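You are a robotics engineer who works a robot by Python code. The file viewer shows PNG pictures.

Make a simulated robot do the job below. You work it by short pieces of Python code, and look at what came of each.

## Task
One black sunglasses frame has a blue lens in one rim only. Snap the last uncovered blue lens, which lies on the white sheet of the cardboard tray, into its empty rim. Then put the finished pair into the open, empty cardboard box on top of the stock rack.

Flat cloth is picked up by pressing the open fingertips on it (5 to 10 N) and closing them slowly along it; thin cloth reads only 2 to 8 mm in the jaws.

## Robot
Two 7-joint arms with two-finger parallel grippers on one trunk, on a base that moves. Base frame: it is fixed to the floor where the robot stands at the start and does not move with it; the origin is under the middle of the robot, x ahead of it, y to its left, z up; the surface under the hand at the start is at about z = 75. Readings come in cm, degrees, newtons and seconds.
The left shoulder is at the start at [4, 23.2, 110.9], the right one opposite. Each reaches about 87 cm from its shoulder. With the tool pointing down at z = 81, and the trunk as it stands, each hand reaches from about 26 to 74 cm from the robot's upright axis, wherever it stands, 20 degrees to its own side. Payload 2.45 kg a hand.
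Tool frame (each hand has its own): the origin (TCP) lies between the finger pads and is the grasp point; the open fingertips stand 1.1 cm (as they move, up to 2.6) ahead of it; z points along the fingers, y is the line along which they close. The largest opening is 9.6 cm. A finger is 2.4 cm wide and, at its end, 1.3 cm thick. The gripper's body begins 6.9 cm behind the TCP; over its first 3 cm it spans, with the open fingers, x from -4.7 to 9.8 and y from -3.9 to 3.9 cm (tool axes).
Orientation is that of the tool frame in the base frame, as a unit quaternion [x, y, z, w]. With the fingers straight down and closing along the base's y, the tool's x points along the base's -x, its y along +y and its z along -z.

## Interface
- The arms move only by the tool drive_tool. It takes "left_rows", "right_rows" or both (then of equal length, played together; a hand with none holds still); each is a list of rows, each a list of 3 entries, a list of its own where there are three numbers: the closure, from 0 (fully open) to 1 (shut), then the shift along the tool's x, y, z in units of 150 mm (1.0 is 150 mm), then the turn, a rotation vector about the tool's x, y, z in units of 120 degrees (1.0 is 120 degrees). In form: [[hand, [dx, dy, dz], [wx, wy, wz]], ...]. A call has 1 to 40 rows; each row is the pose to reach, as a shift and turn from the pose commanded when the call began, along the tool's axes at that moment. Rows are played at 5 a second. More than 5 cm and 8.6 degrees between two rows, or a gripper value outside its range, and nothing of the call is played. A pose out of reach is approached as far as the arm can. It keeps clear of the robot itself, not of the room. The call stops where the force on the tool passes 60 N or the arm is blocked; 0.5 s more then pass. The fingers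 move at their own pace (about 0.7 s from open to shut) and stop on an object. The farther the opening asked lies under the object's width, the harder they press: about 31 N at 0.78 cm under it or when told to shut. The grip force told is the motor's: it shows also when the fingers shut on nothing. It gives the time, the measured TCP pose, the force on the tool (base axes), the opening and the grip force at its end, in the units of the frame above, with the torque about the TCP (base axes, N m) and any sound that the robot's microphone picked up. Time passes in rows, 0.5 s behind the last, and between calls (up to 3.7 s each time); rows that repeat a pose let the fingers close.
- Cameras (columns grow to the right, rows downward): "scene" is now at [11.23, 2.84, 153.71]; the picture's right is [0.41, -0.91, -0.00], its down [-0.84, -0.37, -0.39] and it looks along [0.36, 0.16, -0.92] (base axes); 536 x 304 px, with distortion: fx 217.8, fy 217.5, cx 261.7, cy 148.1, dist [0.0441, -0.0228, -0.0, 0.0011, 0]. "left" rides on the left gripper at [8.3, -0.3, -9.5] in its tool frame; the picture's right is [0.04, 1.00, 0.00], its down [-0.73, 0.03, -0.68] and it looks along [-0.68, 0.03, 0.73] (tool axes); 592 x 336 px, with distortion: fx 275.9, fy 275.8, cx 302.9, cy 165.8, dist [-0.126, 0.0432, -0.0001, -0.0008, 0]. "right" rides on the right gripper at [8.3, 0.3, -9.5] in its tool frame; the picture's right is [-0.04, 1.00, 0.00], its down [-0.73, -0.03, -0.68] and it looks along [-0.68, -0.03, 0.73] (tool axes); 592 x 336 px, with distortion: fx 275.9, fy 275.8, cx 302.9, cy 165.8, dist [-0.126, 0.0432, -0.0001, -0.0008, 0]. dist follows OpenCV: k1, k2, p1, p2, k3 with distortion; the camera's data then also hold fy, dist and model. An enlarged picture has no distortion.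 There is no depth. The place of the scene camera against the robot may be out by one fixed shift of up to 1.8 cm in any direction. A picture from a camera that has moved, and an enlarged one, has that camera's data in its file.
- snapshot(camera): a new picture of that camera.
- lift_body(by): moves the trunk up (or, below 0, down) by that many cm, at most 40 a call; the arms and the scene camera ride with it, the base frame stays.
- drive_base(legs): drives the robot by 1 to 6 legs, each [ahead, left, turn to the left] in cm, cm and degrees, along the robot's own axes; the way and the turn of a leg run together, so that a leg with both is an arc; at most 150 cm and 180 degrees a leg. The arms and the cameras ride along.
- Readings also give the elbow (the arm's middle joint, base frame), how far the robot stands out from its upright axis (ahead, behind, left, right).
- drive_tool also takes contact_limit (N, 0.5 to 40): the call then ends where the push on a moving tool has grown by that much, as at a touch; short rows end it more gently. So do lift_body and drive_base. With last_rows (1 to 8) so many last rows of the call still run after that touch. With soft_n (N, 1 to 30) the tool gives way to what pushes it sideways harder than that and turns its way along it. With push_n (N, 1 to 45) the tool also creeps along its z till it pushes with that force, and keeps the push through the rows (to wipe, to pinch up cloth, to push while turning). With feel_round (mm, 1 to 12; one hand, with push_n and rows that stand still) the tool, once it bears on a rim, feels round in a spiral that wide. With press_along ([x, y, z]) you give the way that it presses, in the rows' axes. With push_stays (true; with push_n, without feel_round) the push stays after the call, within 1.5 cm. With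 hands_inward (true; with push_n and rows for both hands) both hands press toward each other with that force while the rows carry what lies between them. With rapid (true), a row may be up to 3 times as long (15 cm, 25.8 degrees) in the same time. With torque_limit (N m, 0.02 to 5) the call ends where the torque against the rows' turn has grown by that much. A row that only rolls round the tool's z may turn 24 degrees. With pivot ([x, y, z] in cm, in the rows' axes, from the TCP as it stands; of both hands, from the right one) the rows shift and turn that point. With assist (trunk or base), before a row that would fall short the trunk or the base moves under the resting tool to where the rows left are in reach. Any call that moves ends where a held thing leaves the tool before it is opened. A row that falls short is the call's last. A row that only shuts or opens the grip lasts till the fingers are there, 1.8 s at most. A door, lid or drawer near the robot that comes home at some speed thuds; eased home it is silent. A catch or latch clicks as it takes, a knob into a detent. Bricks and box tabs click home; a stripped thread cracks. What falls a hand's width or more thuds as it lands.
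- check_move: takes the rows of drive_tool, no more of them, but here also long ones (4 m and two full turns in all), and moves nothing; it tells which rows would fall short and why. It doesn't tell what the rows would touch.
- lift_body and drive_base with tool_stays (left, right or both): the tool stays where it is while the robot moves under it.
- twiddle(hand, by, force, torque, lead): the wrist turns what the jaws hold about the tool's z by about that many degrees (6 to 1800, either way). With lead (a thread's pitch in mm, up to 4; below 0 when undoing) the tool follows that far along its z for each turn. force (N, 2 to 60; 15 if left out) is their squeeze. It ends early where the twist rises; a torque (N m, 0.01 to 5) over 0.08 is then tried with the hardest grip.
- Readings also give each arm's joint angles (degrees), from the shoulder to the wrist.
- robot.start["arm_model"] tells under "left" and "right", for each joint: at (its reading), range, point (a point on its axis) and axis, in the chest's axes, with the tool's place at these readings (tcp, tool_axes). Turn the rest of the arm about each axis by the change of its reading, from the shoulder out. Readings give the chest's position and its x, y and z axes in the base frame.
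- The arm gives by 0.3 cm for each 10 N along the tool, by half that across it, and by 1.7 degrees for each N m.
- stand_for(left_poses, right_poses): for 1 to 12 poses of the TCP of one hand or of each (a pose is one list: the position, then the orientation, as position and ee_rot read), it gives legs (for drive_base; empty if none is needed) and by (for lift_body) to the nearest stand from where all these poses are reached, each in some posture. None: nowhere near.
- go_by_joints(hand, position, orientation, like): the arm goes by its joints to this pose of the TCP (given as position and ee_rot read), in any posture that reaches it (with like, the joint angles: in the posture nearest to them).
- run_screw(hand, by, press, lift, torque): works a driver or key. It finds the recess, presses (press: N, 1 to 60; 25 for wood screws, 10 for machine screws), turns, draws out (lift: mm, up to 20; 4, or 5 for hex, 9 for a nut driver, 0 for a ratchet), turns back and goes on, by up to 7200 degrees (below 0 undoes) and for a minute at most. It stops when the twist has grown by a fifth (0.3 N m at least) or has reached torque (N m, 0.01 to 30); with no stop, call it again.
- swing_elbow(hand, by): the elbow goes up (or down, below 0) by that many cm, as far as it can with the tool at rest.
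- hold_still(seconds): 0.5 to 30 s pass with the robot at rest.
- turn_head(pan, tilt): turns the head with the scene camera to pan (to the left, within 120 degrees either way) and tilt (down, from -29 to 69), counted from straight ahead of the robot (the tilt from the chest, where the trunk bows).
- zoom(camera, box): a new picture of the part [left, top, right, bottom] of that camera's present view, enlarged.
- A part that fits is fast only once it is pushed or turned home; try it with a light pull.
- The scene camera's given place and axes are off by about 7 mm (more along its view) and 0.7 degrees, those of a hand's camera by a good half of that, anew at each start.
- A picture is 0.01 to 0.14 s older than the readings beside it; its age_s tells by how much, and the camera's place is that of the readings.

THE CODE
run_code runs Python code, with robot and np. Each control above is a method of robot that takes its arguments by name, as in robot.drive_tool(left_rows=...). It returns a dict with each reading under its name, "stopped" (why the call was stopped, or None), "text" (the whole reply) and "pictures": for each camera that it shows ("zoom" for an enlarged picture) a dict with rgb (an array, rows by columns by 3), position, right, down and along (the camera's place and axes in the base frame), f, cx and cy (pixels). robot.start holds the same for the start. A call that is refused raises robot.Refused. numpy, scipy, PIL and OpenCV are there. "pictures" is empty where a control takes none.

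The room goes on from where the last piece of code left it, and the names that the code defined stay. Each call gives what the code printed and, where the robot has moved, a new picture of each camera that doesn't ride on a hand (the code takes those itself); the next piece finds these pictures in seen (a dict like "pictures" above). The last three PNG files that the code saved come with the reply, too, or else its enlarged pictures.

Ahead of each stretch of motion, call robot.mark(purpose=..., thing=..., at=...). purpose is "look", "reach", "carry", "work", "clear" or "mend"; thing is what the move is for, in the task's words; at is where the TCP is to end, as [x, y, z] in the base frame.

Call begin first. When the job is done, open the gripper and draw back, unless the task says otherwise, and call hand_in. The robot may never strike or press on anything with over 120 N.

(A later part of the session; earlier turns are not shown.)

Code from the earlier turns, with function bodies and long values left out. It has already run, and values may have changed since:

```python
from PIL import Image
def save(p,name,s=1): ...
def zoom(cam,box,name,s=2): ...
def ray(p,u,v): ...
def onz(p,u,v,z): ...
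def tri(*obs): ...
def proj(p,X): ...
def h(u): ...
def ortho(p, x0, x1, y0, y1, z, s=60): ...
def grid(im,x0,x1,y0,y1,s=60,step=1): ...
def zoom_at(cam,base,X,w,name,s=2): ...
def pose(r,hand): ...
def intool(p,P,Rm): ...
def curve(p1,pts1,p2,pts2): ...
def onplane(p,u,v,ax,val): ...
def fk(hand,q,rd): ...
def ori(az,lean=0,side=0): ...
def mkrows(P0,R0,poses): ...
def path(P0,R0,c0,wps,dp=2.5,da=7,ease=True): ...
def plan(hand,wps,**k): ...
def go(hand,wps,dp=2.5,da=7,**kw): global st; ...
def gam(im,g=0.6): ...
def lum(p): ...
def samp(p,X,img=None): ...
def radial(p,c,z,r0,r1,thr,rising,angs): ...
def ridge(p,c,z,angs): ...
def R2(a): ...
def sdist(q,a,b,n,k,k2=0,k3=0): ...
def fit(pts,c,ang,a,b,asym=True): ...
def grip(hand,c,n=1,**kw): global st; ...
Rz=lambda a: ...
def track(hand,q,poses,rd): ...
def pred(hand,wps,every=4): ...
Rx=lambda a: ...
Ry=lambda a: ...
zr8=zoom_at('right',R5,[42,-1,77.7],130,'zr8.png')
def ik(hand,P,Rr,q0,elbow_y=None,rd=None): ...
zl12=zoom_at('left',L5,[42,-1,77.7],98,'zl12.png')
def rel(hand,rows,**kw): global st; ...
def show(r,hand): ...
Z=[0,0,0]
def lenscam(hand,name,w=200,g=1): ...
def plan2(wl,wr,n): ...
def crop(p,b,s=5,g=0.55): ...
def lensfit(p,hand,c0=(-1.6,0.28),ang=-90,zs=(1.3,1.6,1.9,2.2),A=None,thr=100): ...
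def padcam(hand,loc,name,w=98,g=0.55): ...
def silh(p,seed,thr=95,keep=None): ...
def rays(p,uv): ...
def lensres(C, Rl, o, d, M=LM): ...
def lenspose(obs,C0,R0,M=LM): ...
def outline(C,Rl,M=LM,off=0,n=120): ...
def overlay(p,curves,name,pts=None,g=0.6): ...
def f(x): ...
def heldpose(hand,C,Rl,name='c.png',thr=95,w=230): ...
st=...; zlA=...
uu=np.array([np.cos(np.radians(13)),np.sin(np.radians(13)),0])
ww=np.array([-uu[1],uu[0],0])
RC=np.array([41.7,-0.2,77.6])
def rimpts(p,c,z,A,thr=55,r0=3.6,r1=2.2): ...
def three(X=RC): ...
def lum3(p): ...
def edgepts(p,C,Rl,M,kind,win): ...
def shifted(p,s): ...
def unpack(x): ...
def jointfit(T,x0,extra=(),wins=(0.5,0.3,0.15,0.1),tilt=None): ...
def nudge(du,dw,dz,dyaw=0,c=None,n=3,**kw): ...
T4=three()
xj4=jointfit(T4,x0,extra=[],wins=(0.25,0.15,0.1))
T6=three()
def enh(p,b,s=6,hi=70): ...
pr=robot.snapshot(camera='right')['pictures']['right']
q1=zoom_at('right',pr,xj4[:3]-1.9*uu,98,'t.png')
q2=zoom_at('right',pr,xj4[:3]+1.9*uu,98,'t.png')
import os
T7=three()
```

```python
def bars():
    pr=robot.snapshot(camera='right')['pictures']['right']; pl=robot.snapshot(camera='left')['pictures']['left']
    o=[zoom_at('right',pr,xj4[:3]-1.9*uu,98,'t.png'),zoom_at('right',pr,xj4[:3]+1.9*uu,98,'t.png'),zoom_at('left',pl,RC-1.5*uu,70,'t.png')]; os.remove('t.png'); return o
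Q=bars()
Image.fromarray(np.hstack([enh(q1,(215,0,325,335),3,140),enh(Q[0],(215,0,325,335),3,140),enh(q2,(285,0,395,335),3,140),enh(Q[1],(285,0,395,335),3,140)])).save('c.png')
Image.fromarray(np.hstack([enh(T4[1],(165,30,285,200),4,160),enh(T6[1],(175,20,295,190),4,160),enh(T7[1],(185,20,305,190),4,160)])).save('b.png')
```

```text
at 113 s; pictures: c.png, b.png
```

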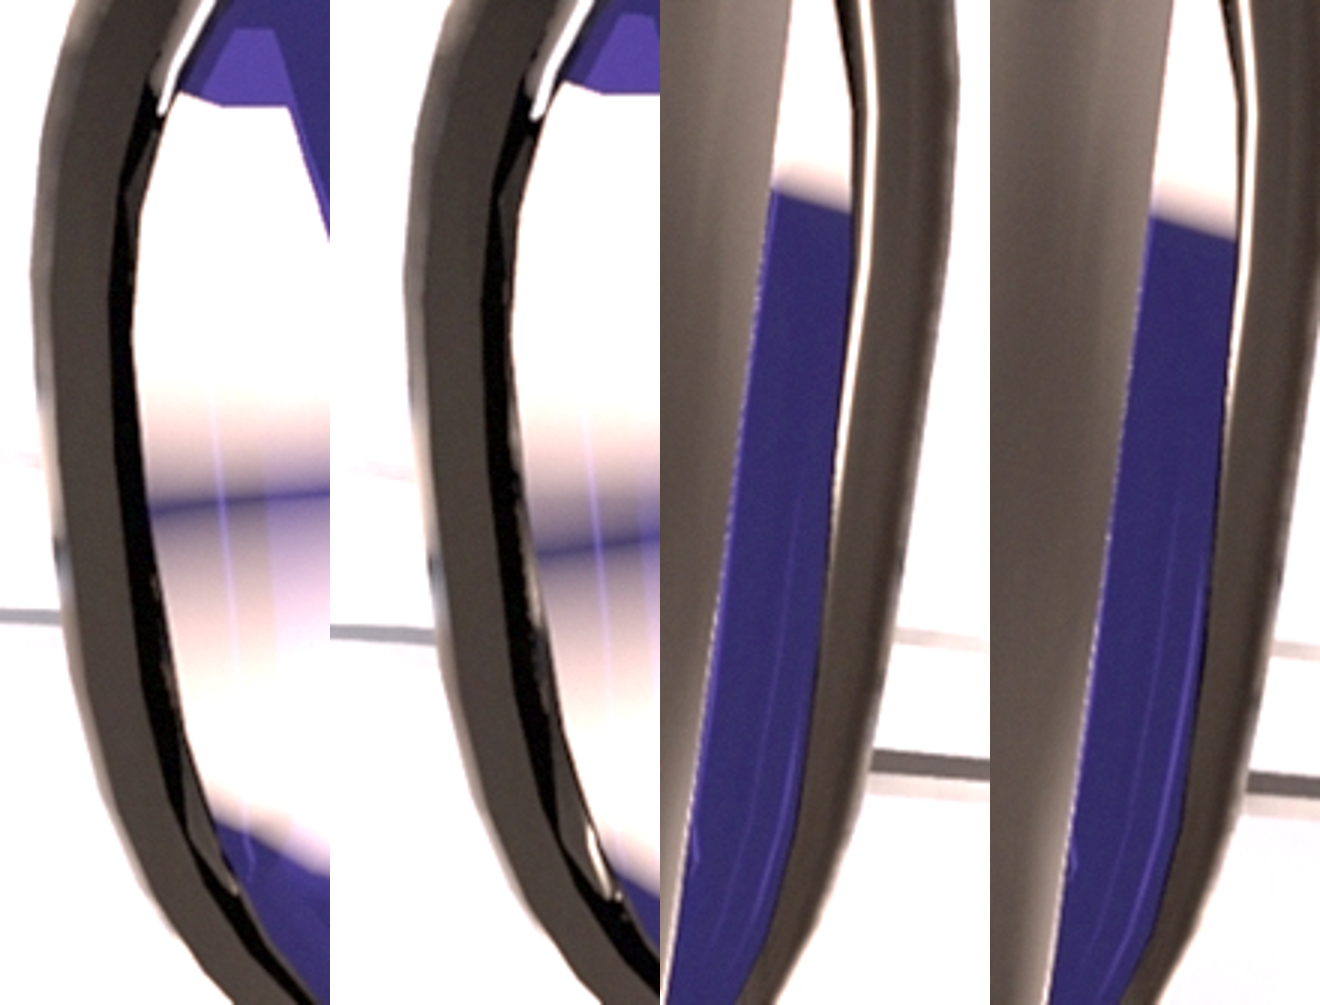

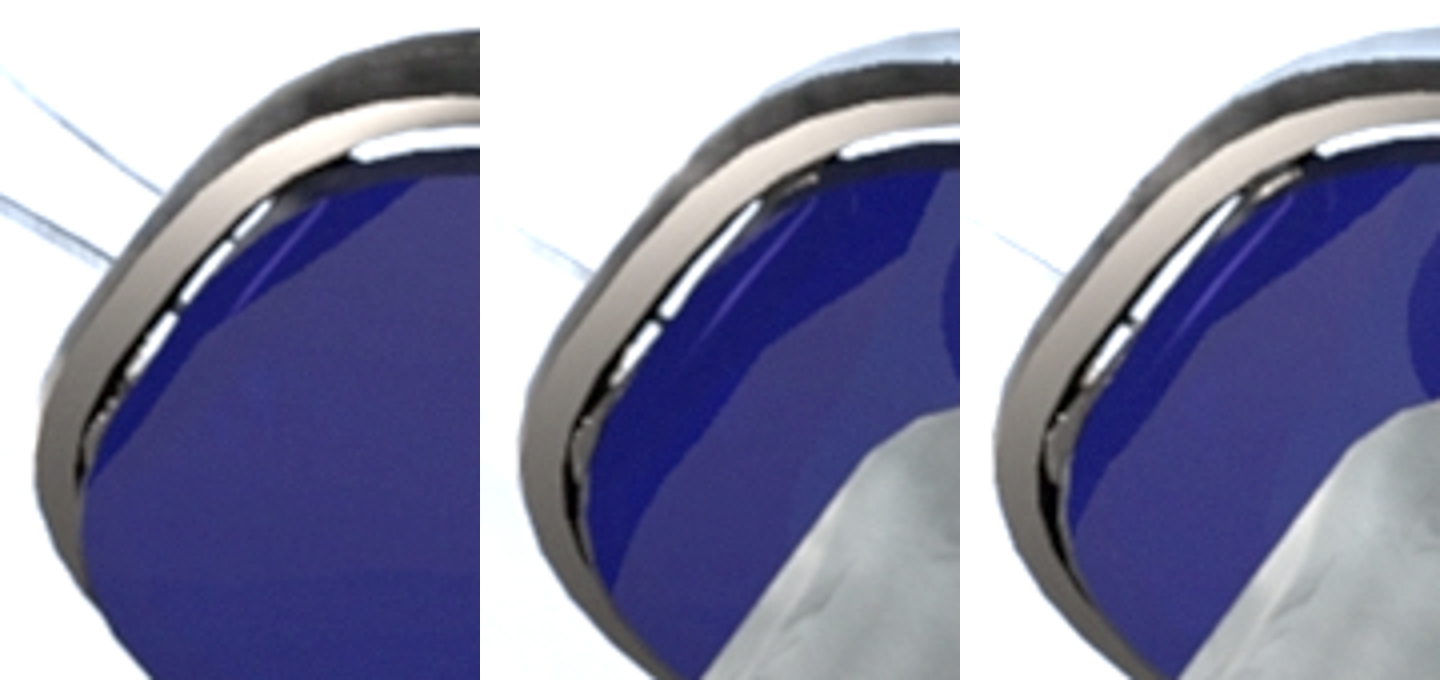

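```python
robot.mark(purpose='mend',thing='blue lens, slide it off the back of the rim',at=[36.3,-1.6,79.7])
rel('right',[(1,Z,Z)]*4,push_n=2)
rel('right',[(1,[0,-0.25*i,0],Z) for i in range(1,6)],push_n=2)
T8=three()
```

```text
stopped: None t 114.0 {'position': [41.86, -0.19, 80.07], 'ee_rot': [0.609, 0.793, -0.001, -0.002], 'wrist_force': [0.5, 1.2, 3.2], 'mean force': [0.75, 1.09, 12.04], 'torque': [0.06, 0.03, 0.01], 'finger_gap': 0.01, 'grasp_force': 24.5, 'joint angles': [45.4, 12.5, -78.6, 79.3, -132.7, 82.1, -39.6], 'elbow': [26.78, -27.6, 107.42]} {}
stopped: None t 115.4 {'position': [40.71, -0.6, 80.18], 'ee_rot': [0.609, 0.793, -0.002, -0.002], 'wrist_force': [1.5, -0.4, 3.2], 'torque': [0.02, 0.0, 0.02], 'finger_gap': 0.01, 'grasp_force': 25.1, 'joint angles': [44.6, 13.9, -79.1, 82.5, -133.4, 82.7, -37.9], 'elbow': [26.27, -28.61, 107.31]} {}
at 115 s; pictures: scene, a.png, b.png, c.png
```

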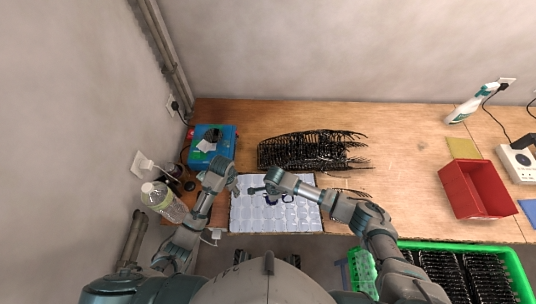

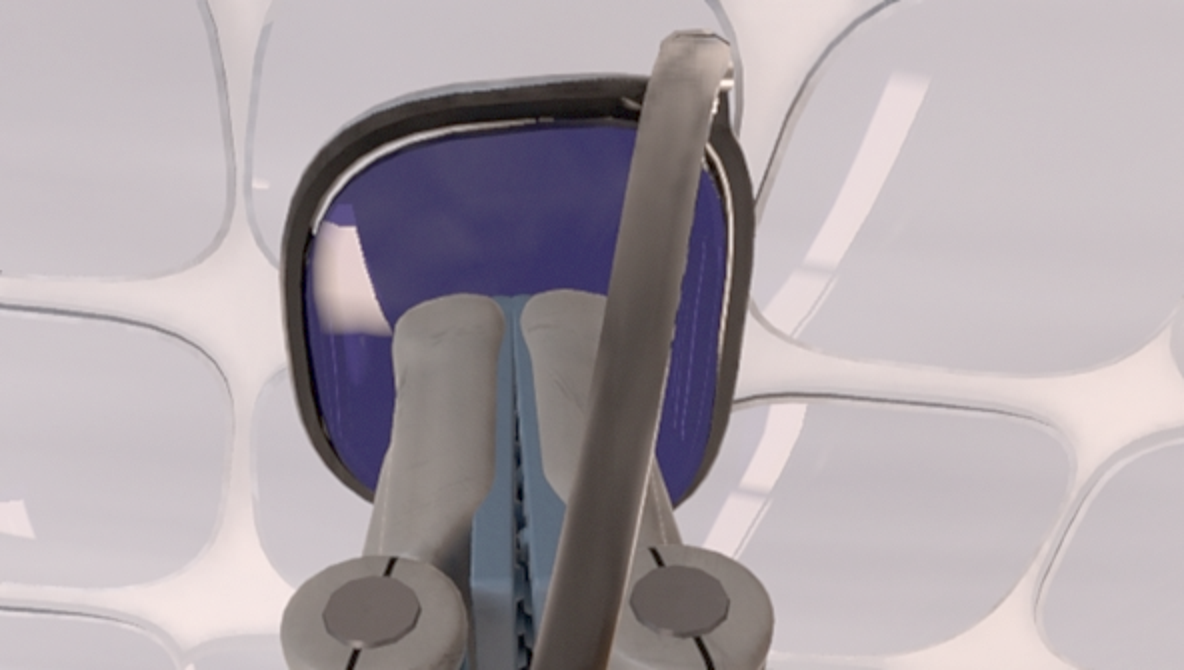

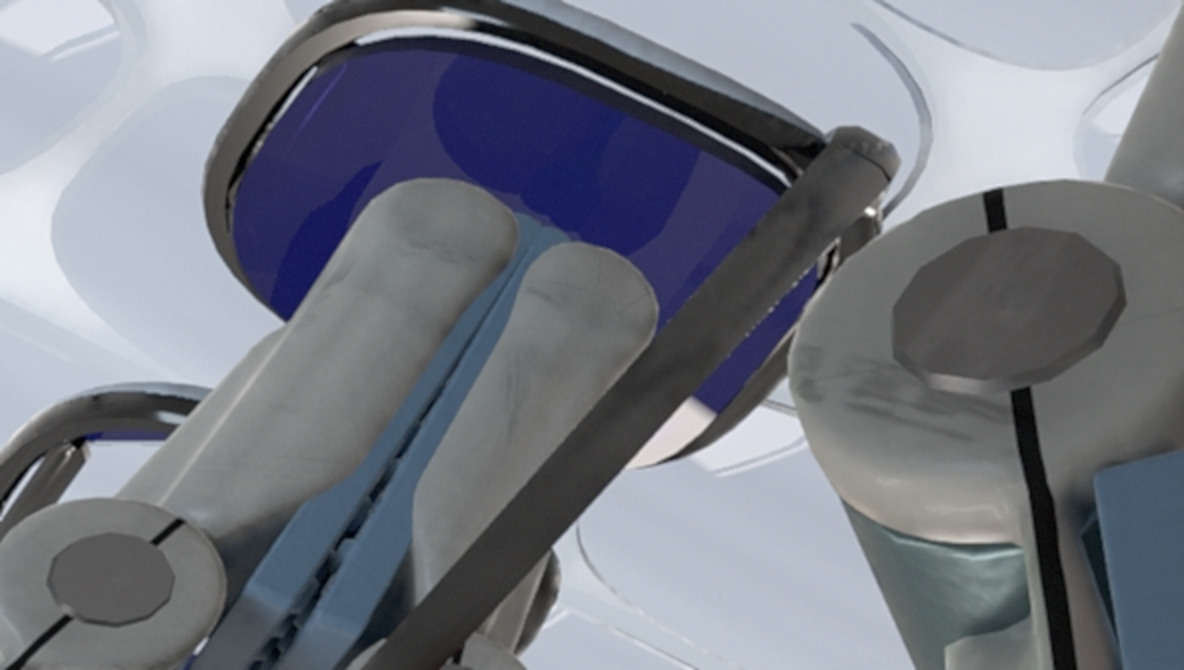

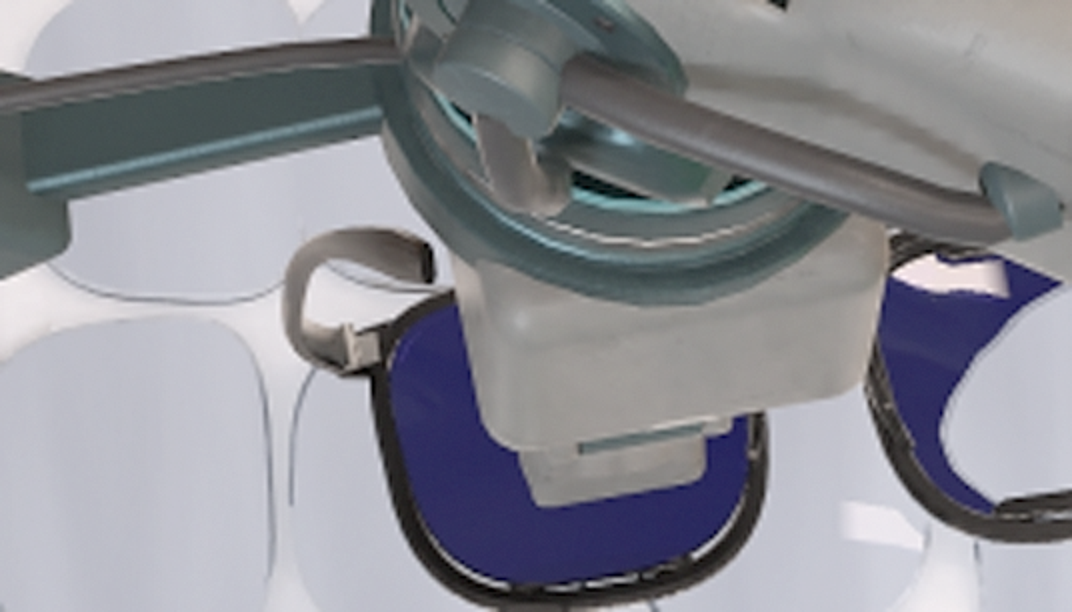

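```python
RC=RC+[-1.15,-0.3,0]
robot.mark(purpose='mend',thing='blue lens, lift it off the back of the rim',at=[40.7,-0.6,79.9])
rel('right',[(1,[0,0,-0.6],Z),(0.8,[0,0,-0.8],Z),(0.6,[0,0,-0.8],Z),(0.51,[0,0,-0.7],Z)])
rel('right',[(0.51,[0,0,0.12*i],Z) for i in range(1,14)],contact_limit=4)
T9=three(RC)
```

```text
stopped: None t 116.5 {'position': [40.59, -0.64, 80.91], 'ee_rot': [0.61, 0.793, -0.005, -0.003], 'wrist_force': [-0.1, -0.9, -0.2], 'torque': [0.0, -0.02, 0.01], 'finger_gap': 4.7, 'grasp_force': 0.1, 'joint angles': [45.0, 14.1, -78.9, 83.5, -132.9, 83.8, -37.4], 'elbow': [26.39, -28.42, 107.55]} {}
stopped: stopped in row 12 (right hand): the force on the tool changed by as much as was asked; the commanded pose now lies on the row's line, as far along as the tool got t 119.5 {'position': [40.76, -0.55, 79.73], 'ee_rot': [0.61, 0.793, -0.005, -0.003], 'wrist_force': [-0.3, -0.5, 0.5], 'torque': [0.0, 0.0, 0.0], 'finger_gap': 4.7, 'grasp_force': 0.3, 'joint angles': [44.5, 13.5, -79.4, 81.5, -133.3, 82.3, -38.1], 'elbow': [26.24, -28.5, 107.22]} {}
at 120 s; pictures: scene, a.png, b.png, c.png
```

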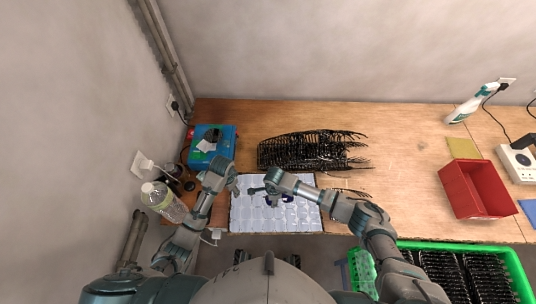

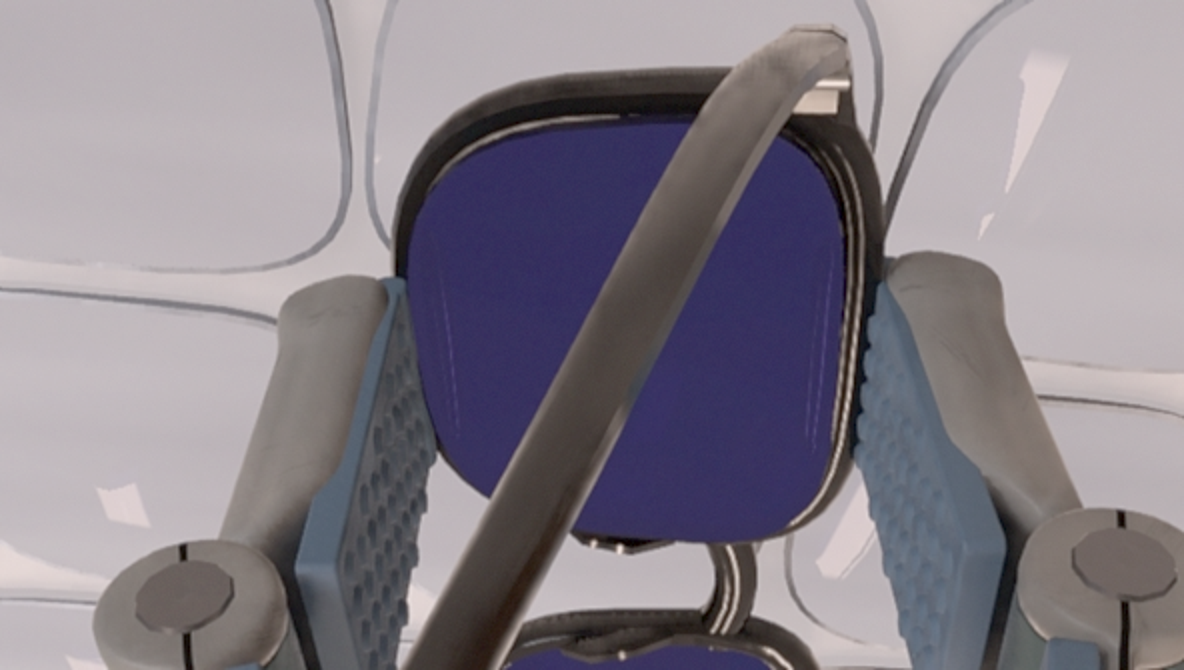

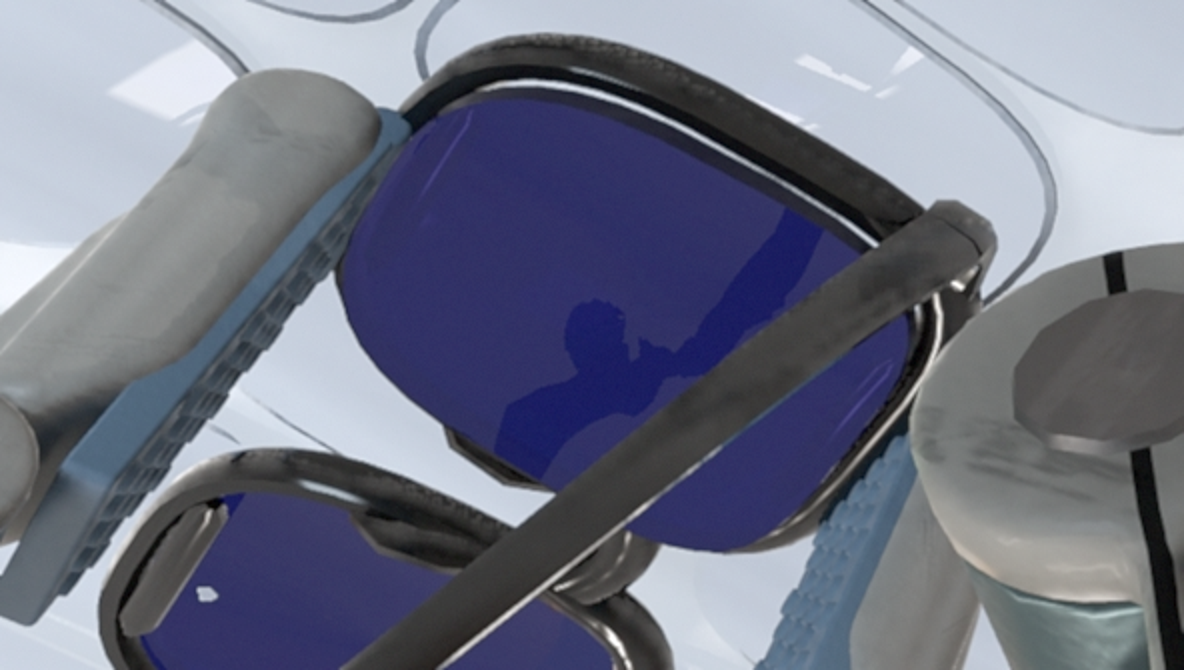

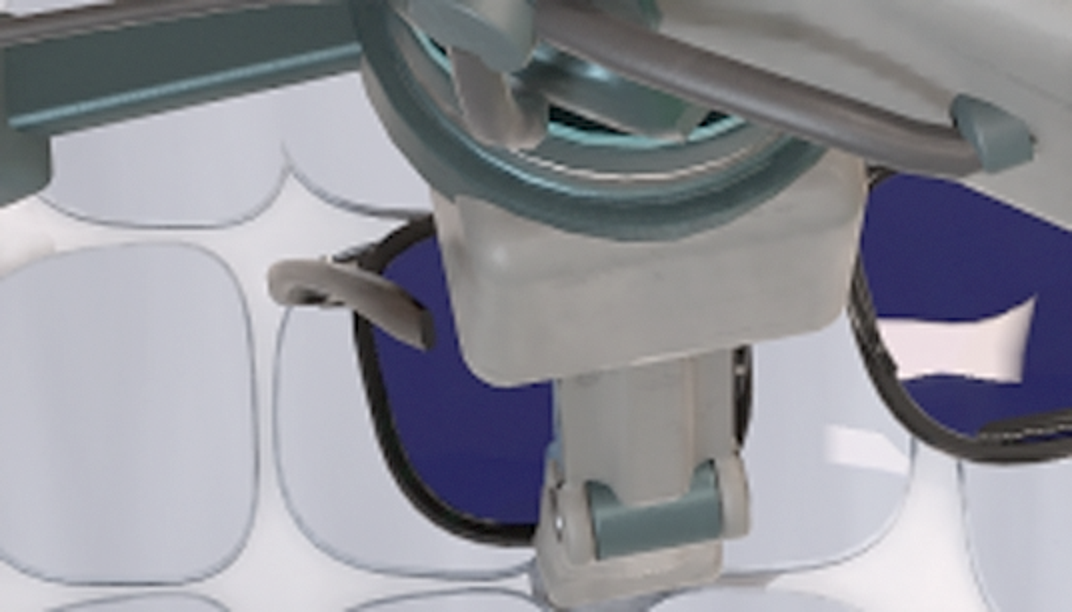

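```python
rel('right',[(0.51,[0,0.08,-0.3],Z),(0.51,[0,0.05,-0.8],Z),(0.51,[0,0,-1.15],Z),(0.548,[0,-0.05,-1.1],Z)])
T9=three(RC)
```

```text
stopped: None t 121.1 {'position': [40.63, -0.65, 80.81], 'ee_rot': [0.609, 0.793, -0.001, -0.005], 'wrist_force': [0.1, -0.2, 0.4], 'torque': [0.03, 0.01, -0.02], 'finger_gap': 4.27, 'grasp_force': 0.1, 'joint angles': [45.1, 14.3, -78.9, 83.6, -132.6, 83.3, -37.5], 'elbow': [26.58, -28.83, 107.71]} {}
at 121 s; pictures: scene, a.png, b.png, c.png
```

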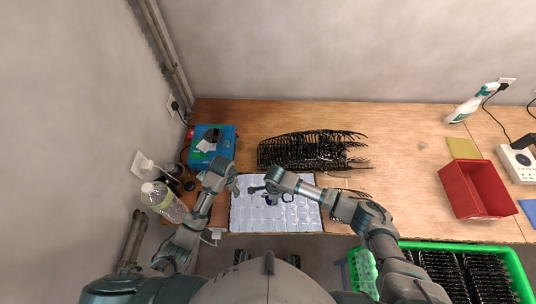

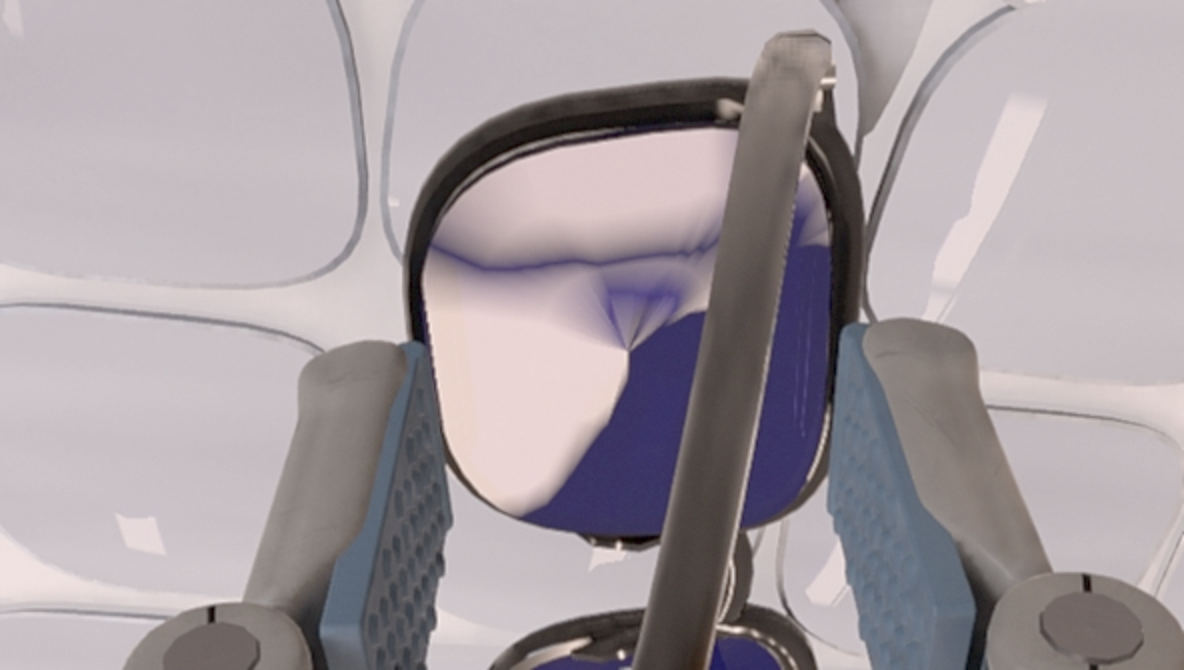

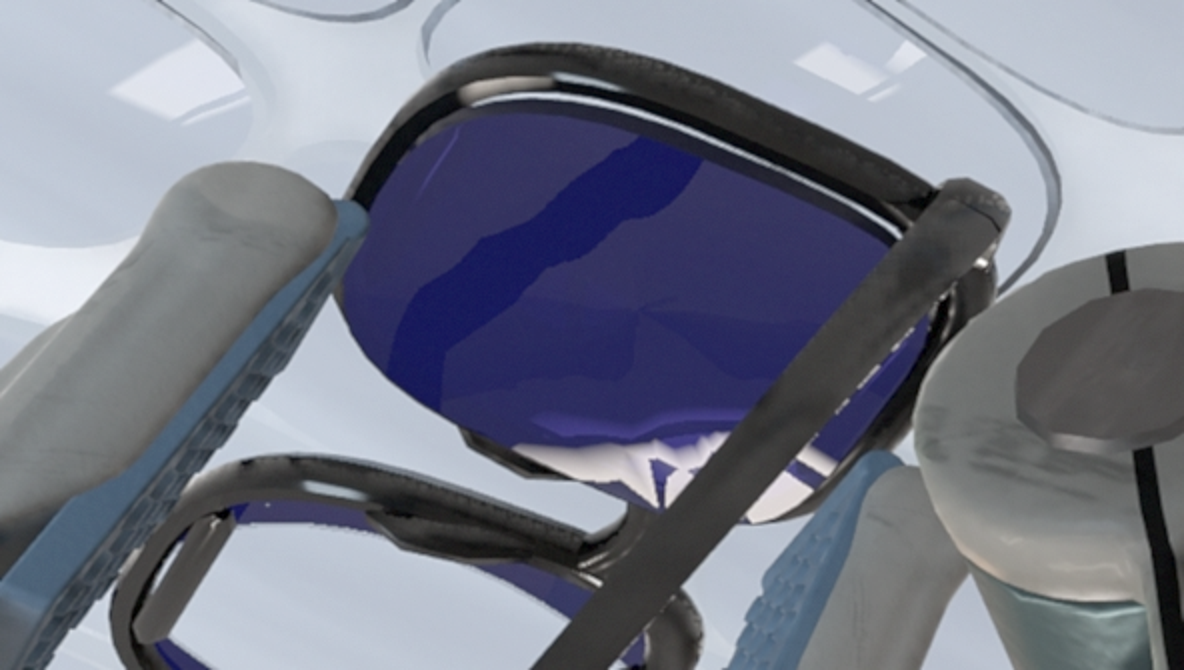

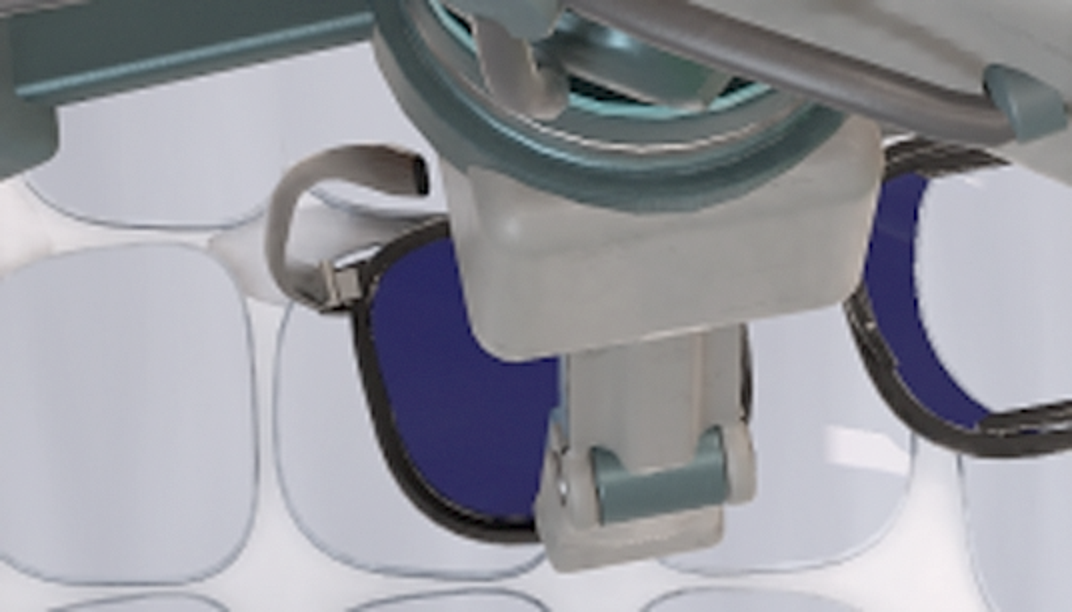

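```python
t=intool(T9[0],*pose(st,'right'))
a,b=onplane(t,h(426),h(348),2,2.55),onplane(t,h(841),h(330),2,2.55); c,d=onplane(t,h(421),h(300),2,3.25),onplane(t,h(833),h(282),2,3.25); print(a,b,c,d)
dy=(c[1]+d[1]-a[1]-b[1])/2; print(dy)
rel('right',[(0.548,[0,dy-0.05,0.12*i],Z) for i in range(1,13)],contact_limit=4)
T9=three(RC)
```

```text
[ 0.6  -1.71  2.55] [0.64 2.57 2.55] [ 0.76 -1.8   3.25] [0.79 2.57 3.25]
-0.04991204532134552
stopped: stopped in row 11 (right hand): the force on the tool changed by as much as was asked; the commanded pose now lies on the row's line, as far along as the tool got t 123.8 {'position': [40.44, -0.73, 79.8], 'ee_rot': [0.609, 0.793, -0.001, -0.004], 'wrist_force': [0.3, -1.4, 0.8], 'torque': [-0.05, -0.04, -0.03], 'finger_gap': 4.27, 'grasp_force': 0.2, 'joint angles': [44.5, 14.1, -79.4, 82.4, -133.1, 82.1, -37.8], 'elbow': [26.33, -28.99, 106.96]} {}
at 124 s; pictures: scene, a.png, b.png, c.png
```

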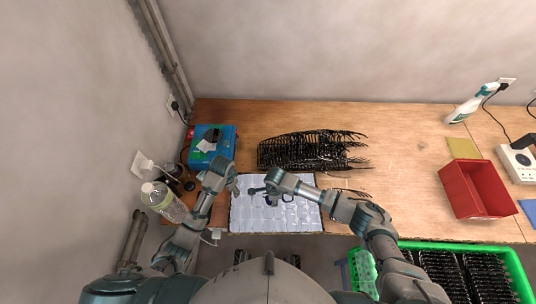

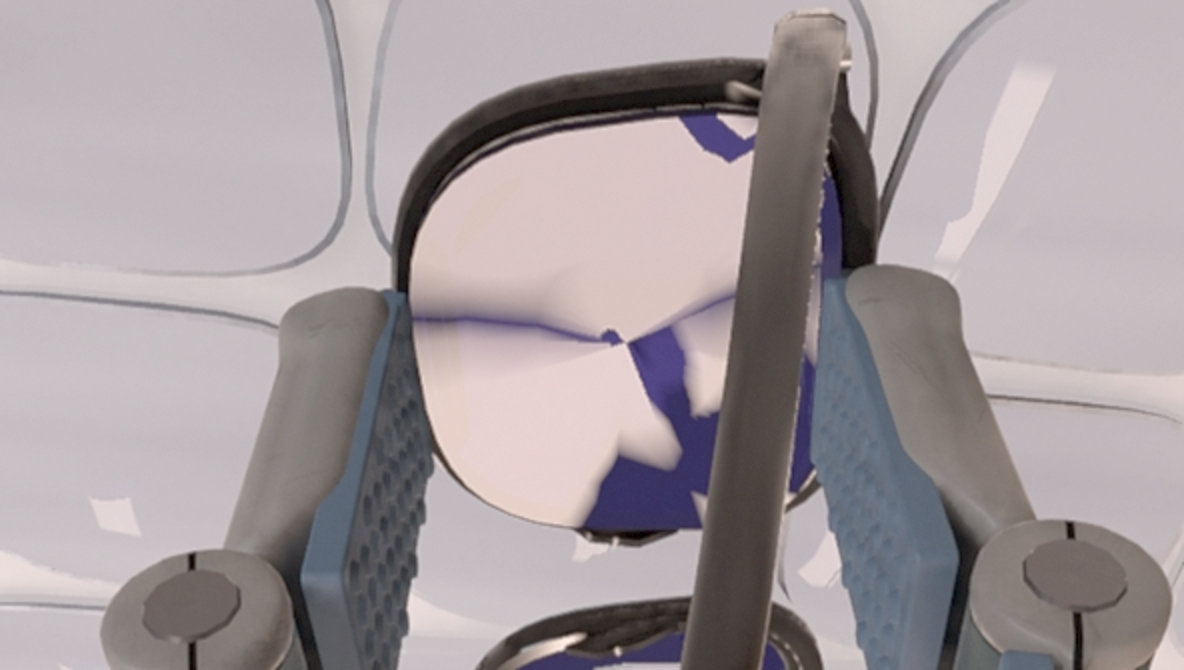

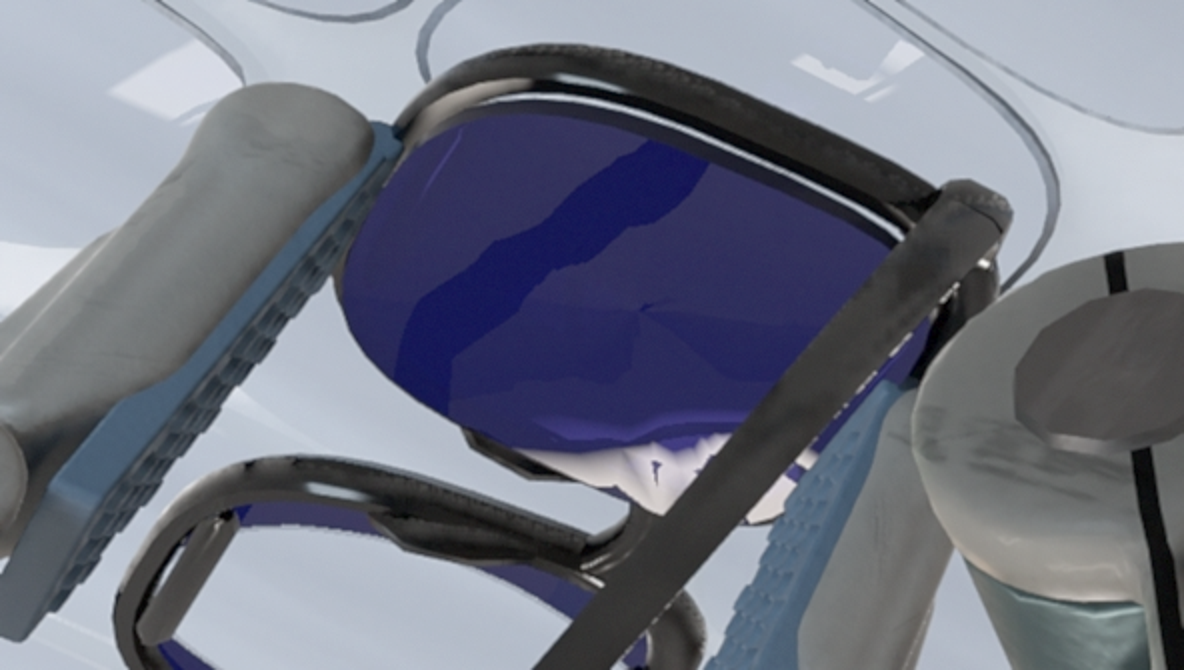

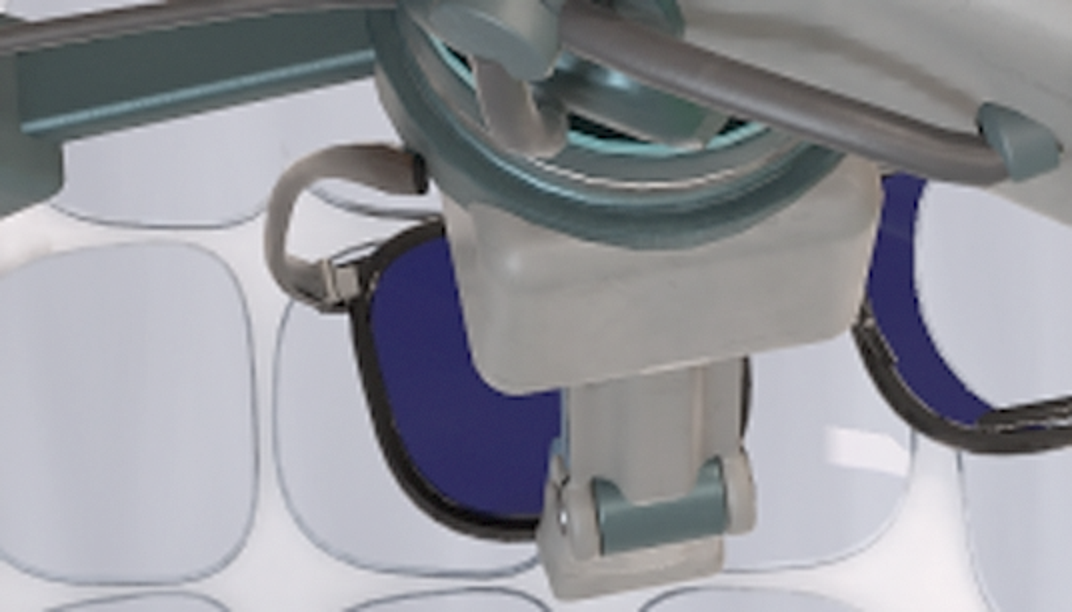

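```python
rel('right',[(0.548,[0,0.12,0.03],Z),(0.548,[0,0.14,0.12],Z),(0.612,[0,0.14,0.12],Z)])
T9=three(RC)
```

```text
stopped: None t 124.8 {'position': [40.48, -0.57, 79.93], 'ee_rot': [0.609, 0.793, 0.002, -0.002], 'wrist_force': [-1.5, -0.8, 6.1], 'torque': [-0.01, 0.0, 0.01], 'finger_gap': 3.91, 'grasp_force': 8.4, 'joint angles': [44.6, 14.0, -79.5, 82.4, -133.4, 81.9, -37.7], 'elbow': [26.27, -28.52, 107.12]} {}
at 125 s; pictures: scene, a.png, b.png, c.png
```

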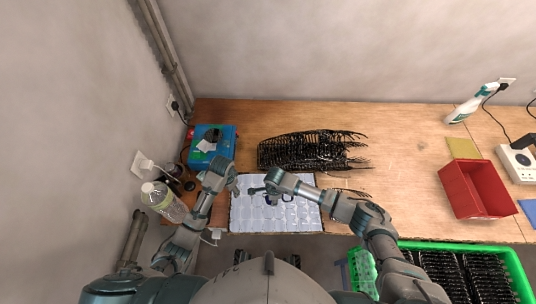

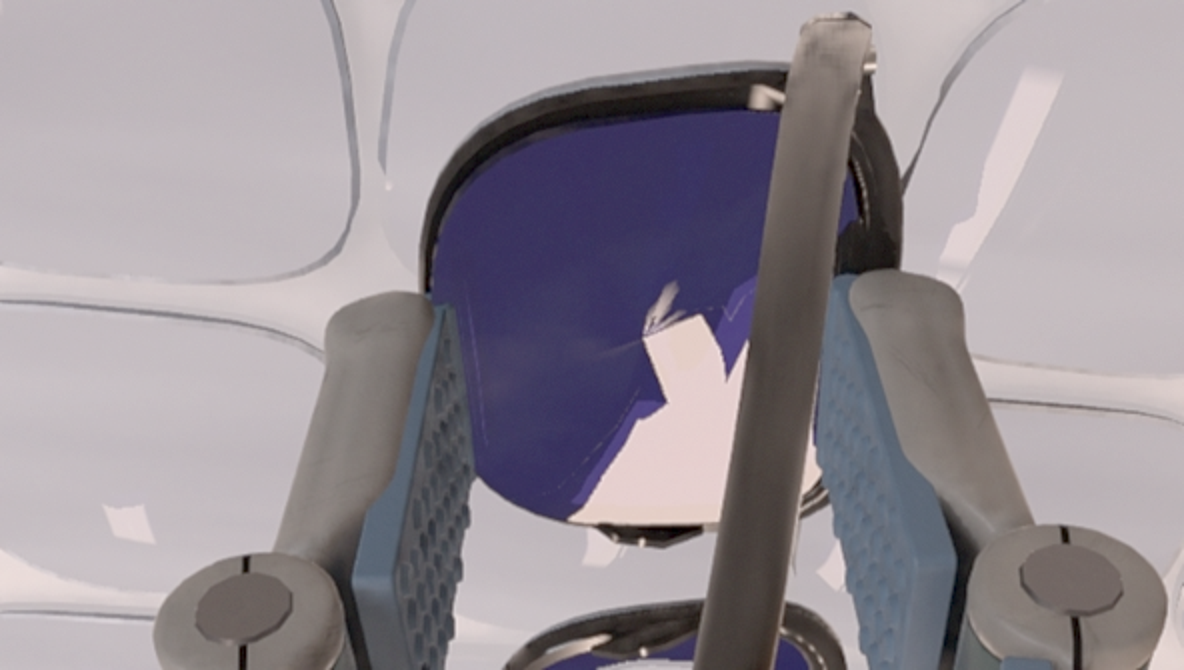

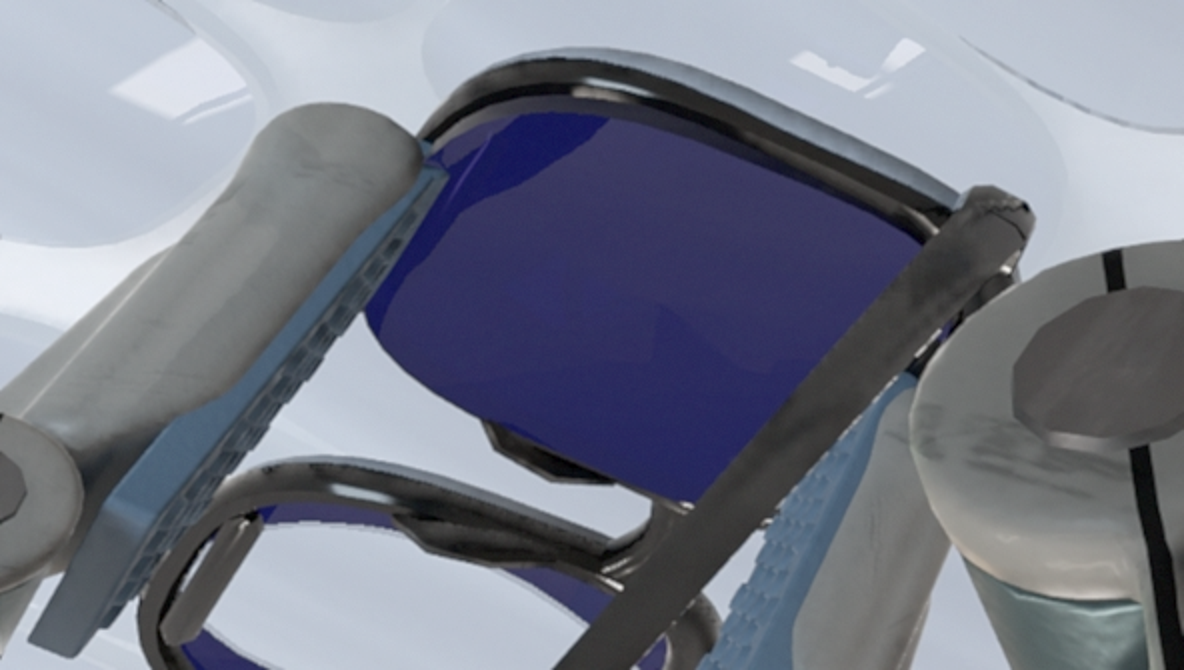

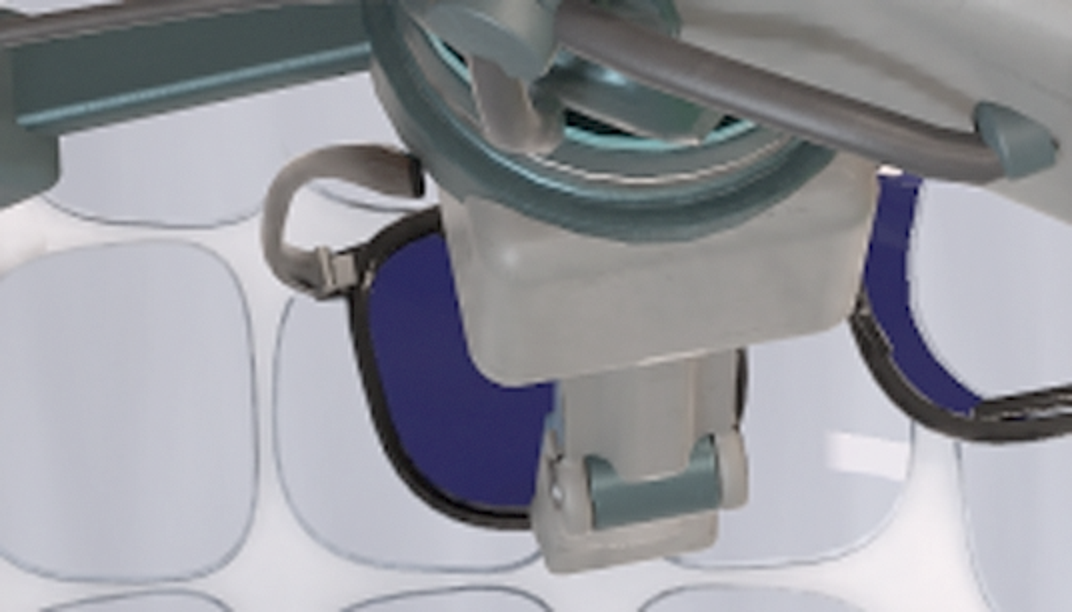

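```python
pr=robot.snapshot(camera='right')['pictures']['right']; pl=robot.snapshot(camera='left')['pictures']['left']
Xc=xj4[:3]+[-1.15,-0.3,0]
a=zoom_at('right',pr,Xc+1.7*uu+1.0*ww,98,'a.png'); overlay(a,[],'a.png',g=0.5)
b=zoom_at('right',pr,Xc-1.5*uu+1.0*ww,98,'b.png'); overlay(b,[],'b.png',g=0.5)
c=zoom_at('right',pr,Xc-2.2*ww,110,'c.png'); overlay(c,[],'c.png',g=0.5)
```

```text
at 125 s; pictures: a.png, b.png, c.png
```

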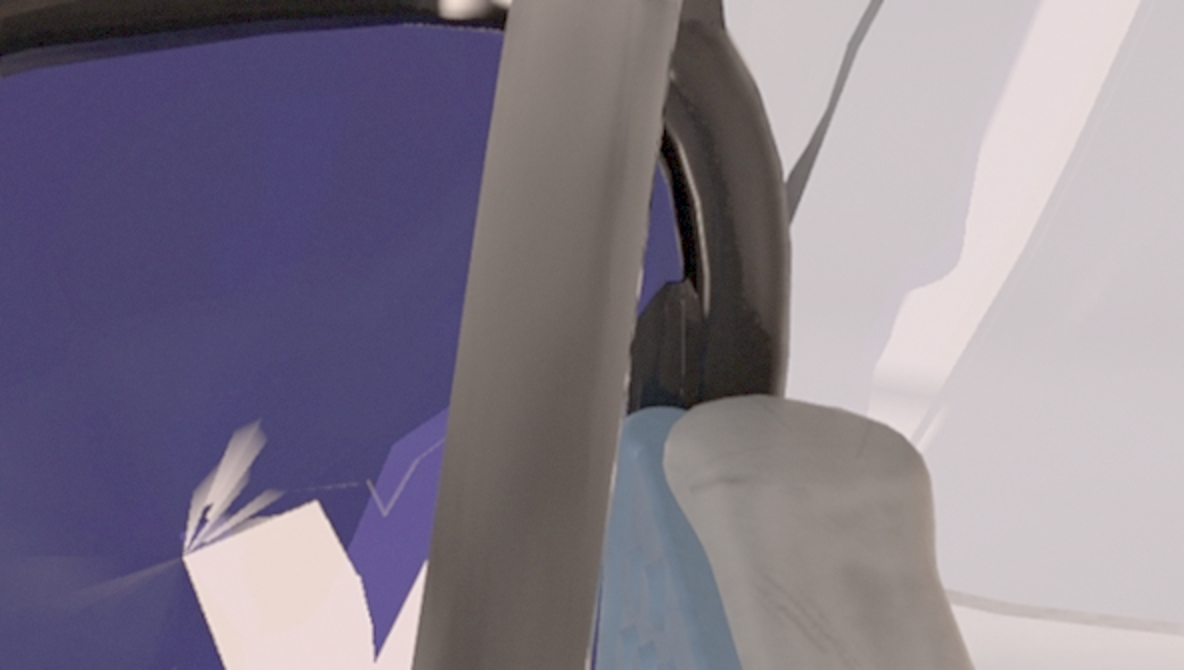

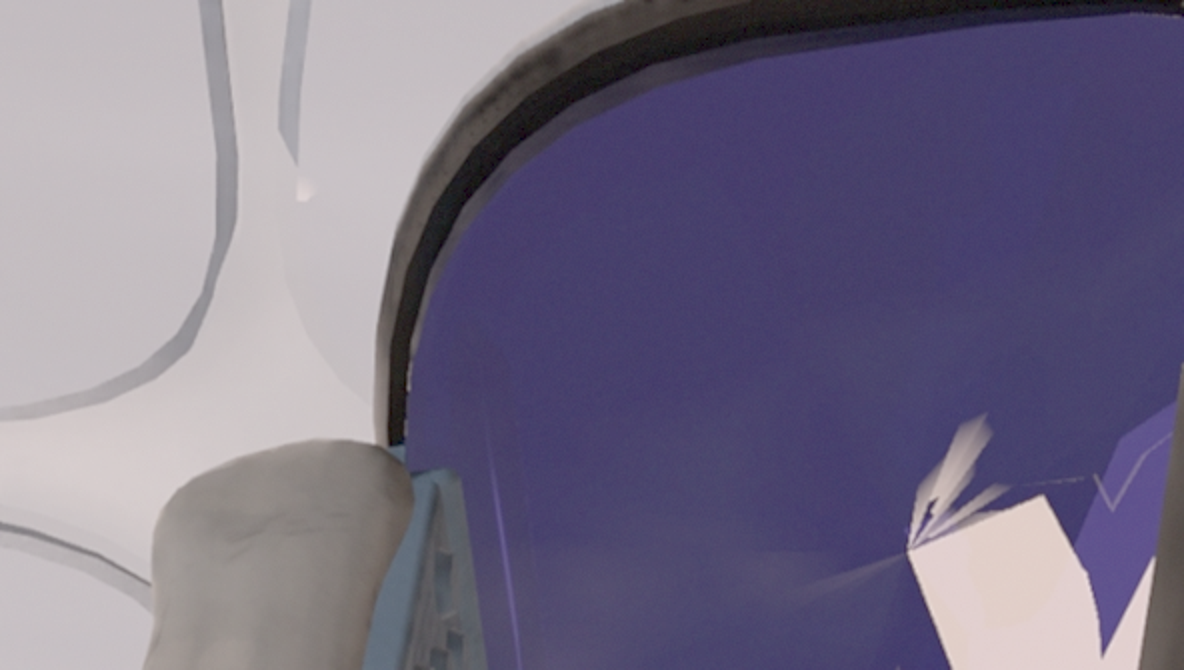

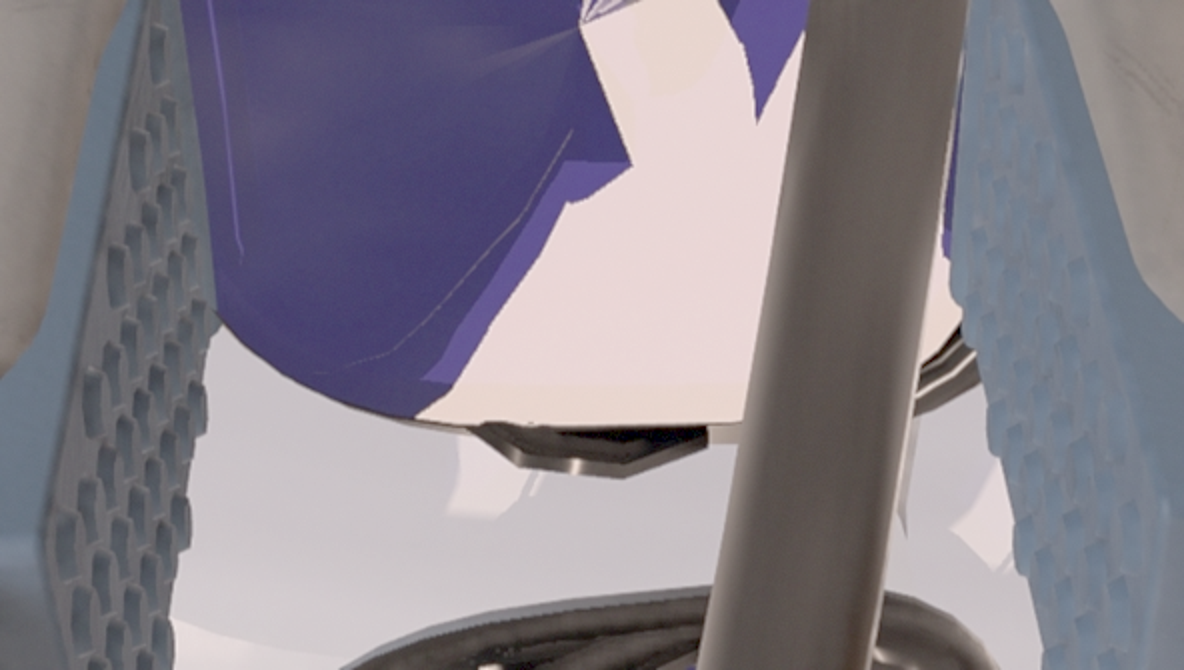

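```python
robot.mark(purpose='work',thing='blue lens, tuck its top edge into the rim',at=[40.6,-0.55,79.75])
rel('right',[(0.575,[0,0,-0.1],Z),(0.54,[0,0,-0.35],Z),(0.5,[0,0.03,-0.7],[1.5,0,0]),(0.465,[0,0.05,-0.75],[3,0,0])],pivot=[0,0,2.3])
T10=three(RC)
```

```text
stopped: None t 125.9 {'position': [40.7, -0.64, 80.49], 'ee_rot': [0.609, 0.793, -0.02, -0.019], 'wrist_force': [-0.3, 0.2, 0.1], 'torque': [-0.03, 0.01, -0.02], 'finger_gap': 5.17, 'grasp_force': 0.0, 'joint angles': [45.6, 12.9, -78.8, 80.2, -130.1, 84.2, -39.3], 'elbow': [27.04, -27.78, 107.68]} {}
at 126 s; pictures: scene, a.png, b.png, c.png
```

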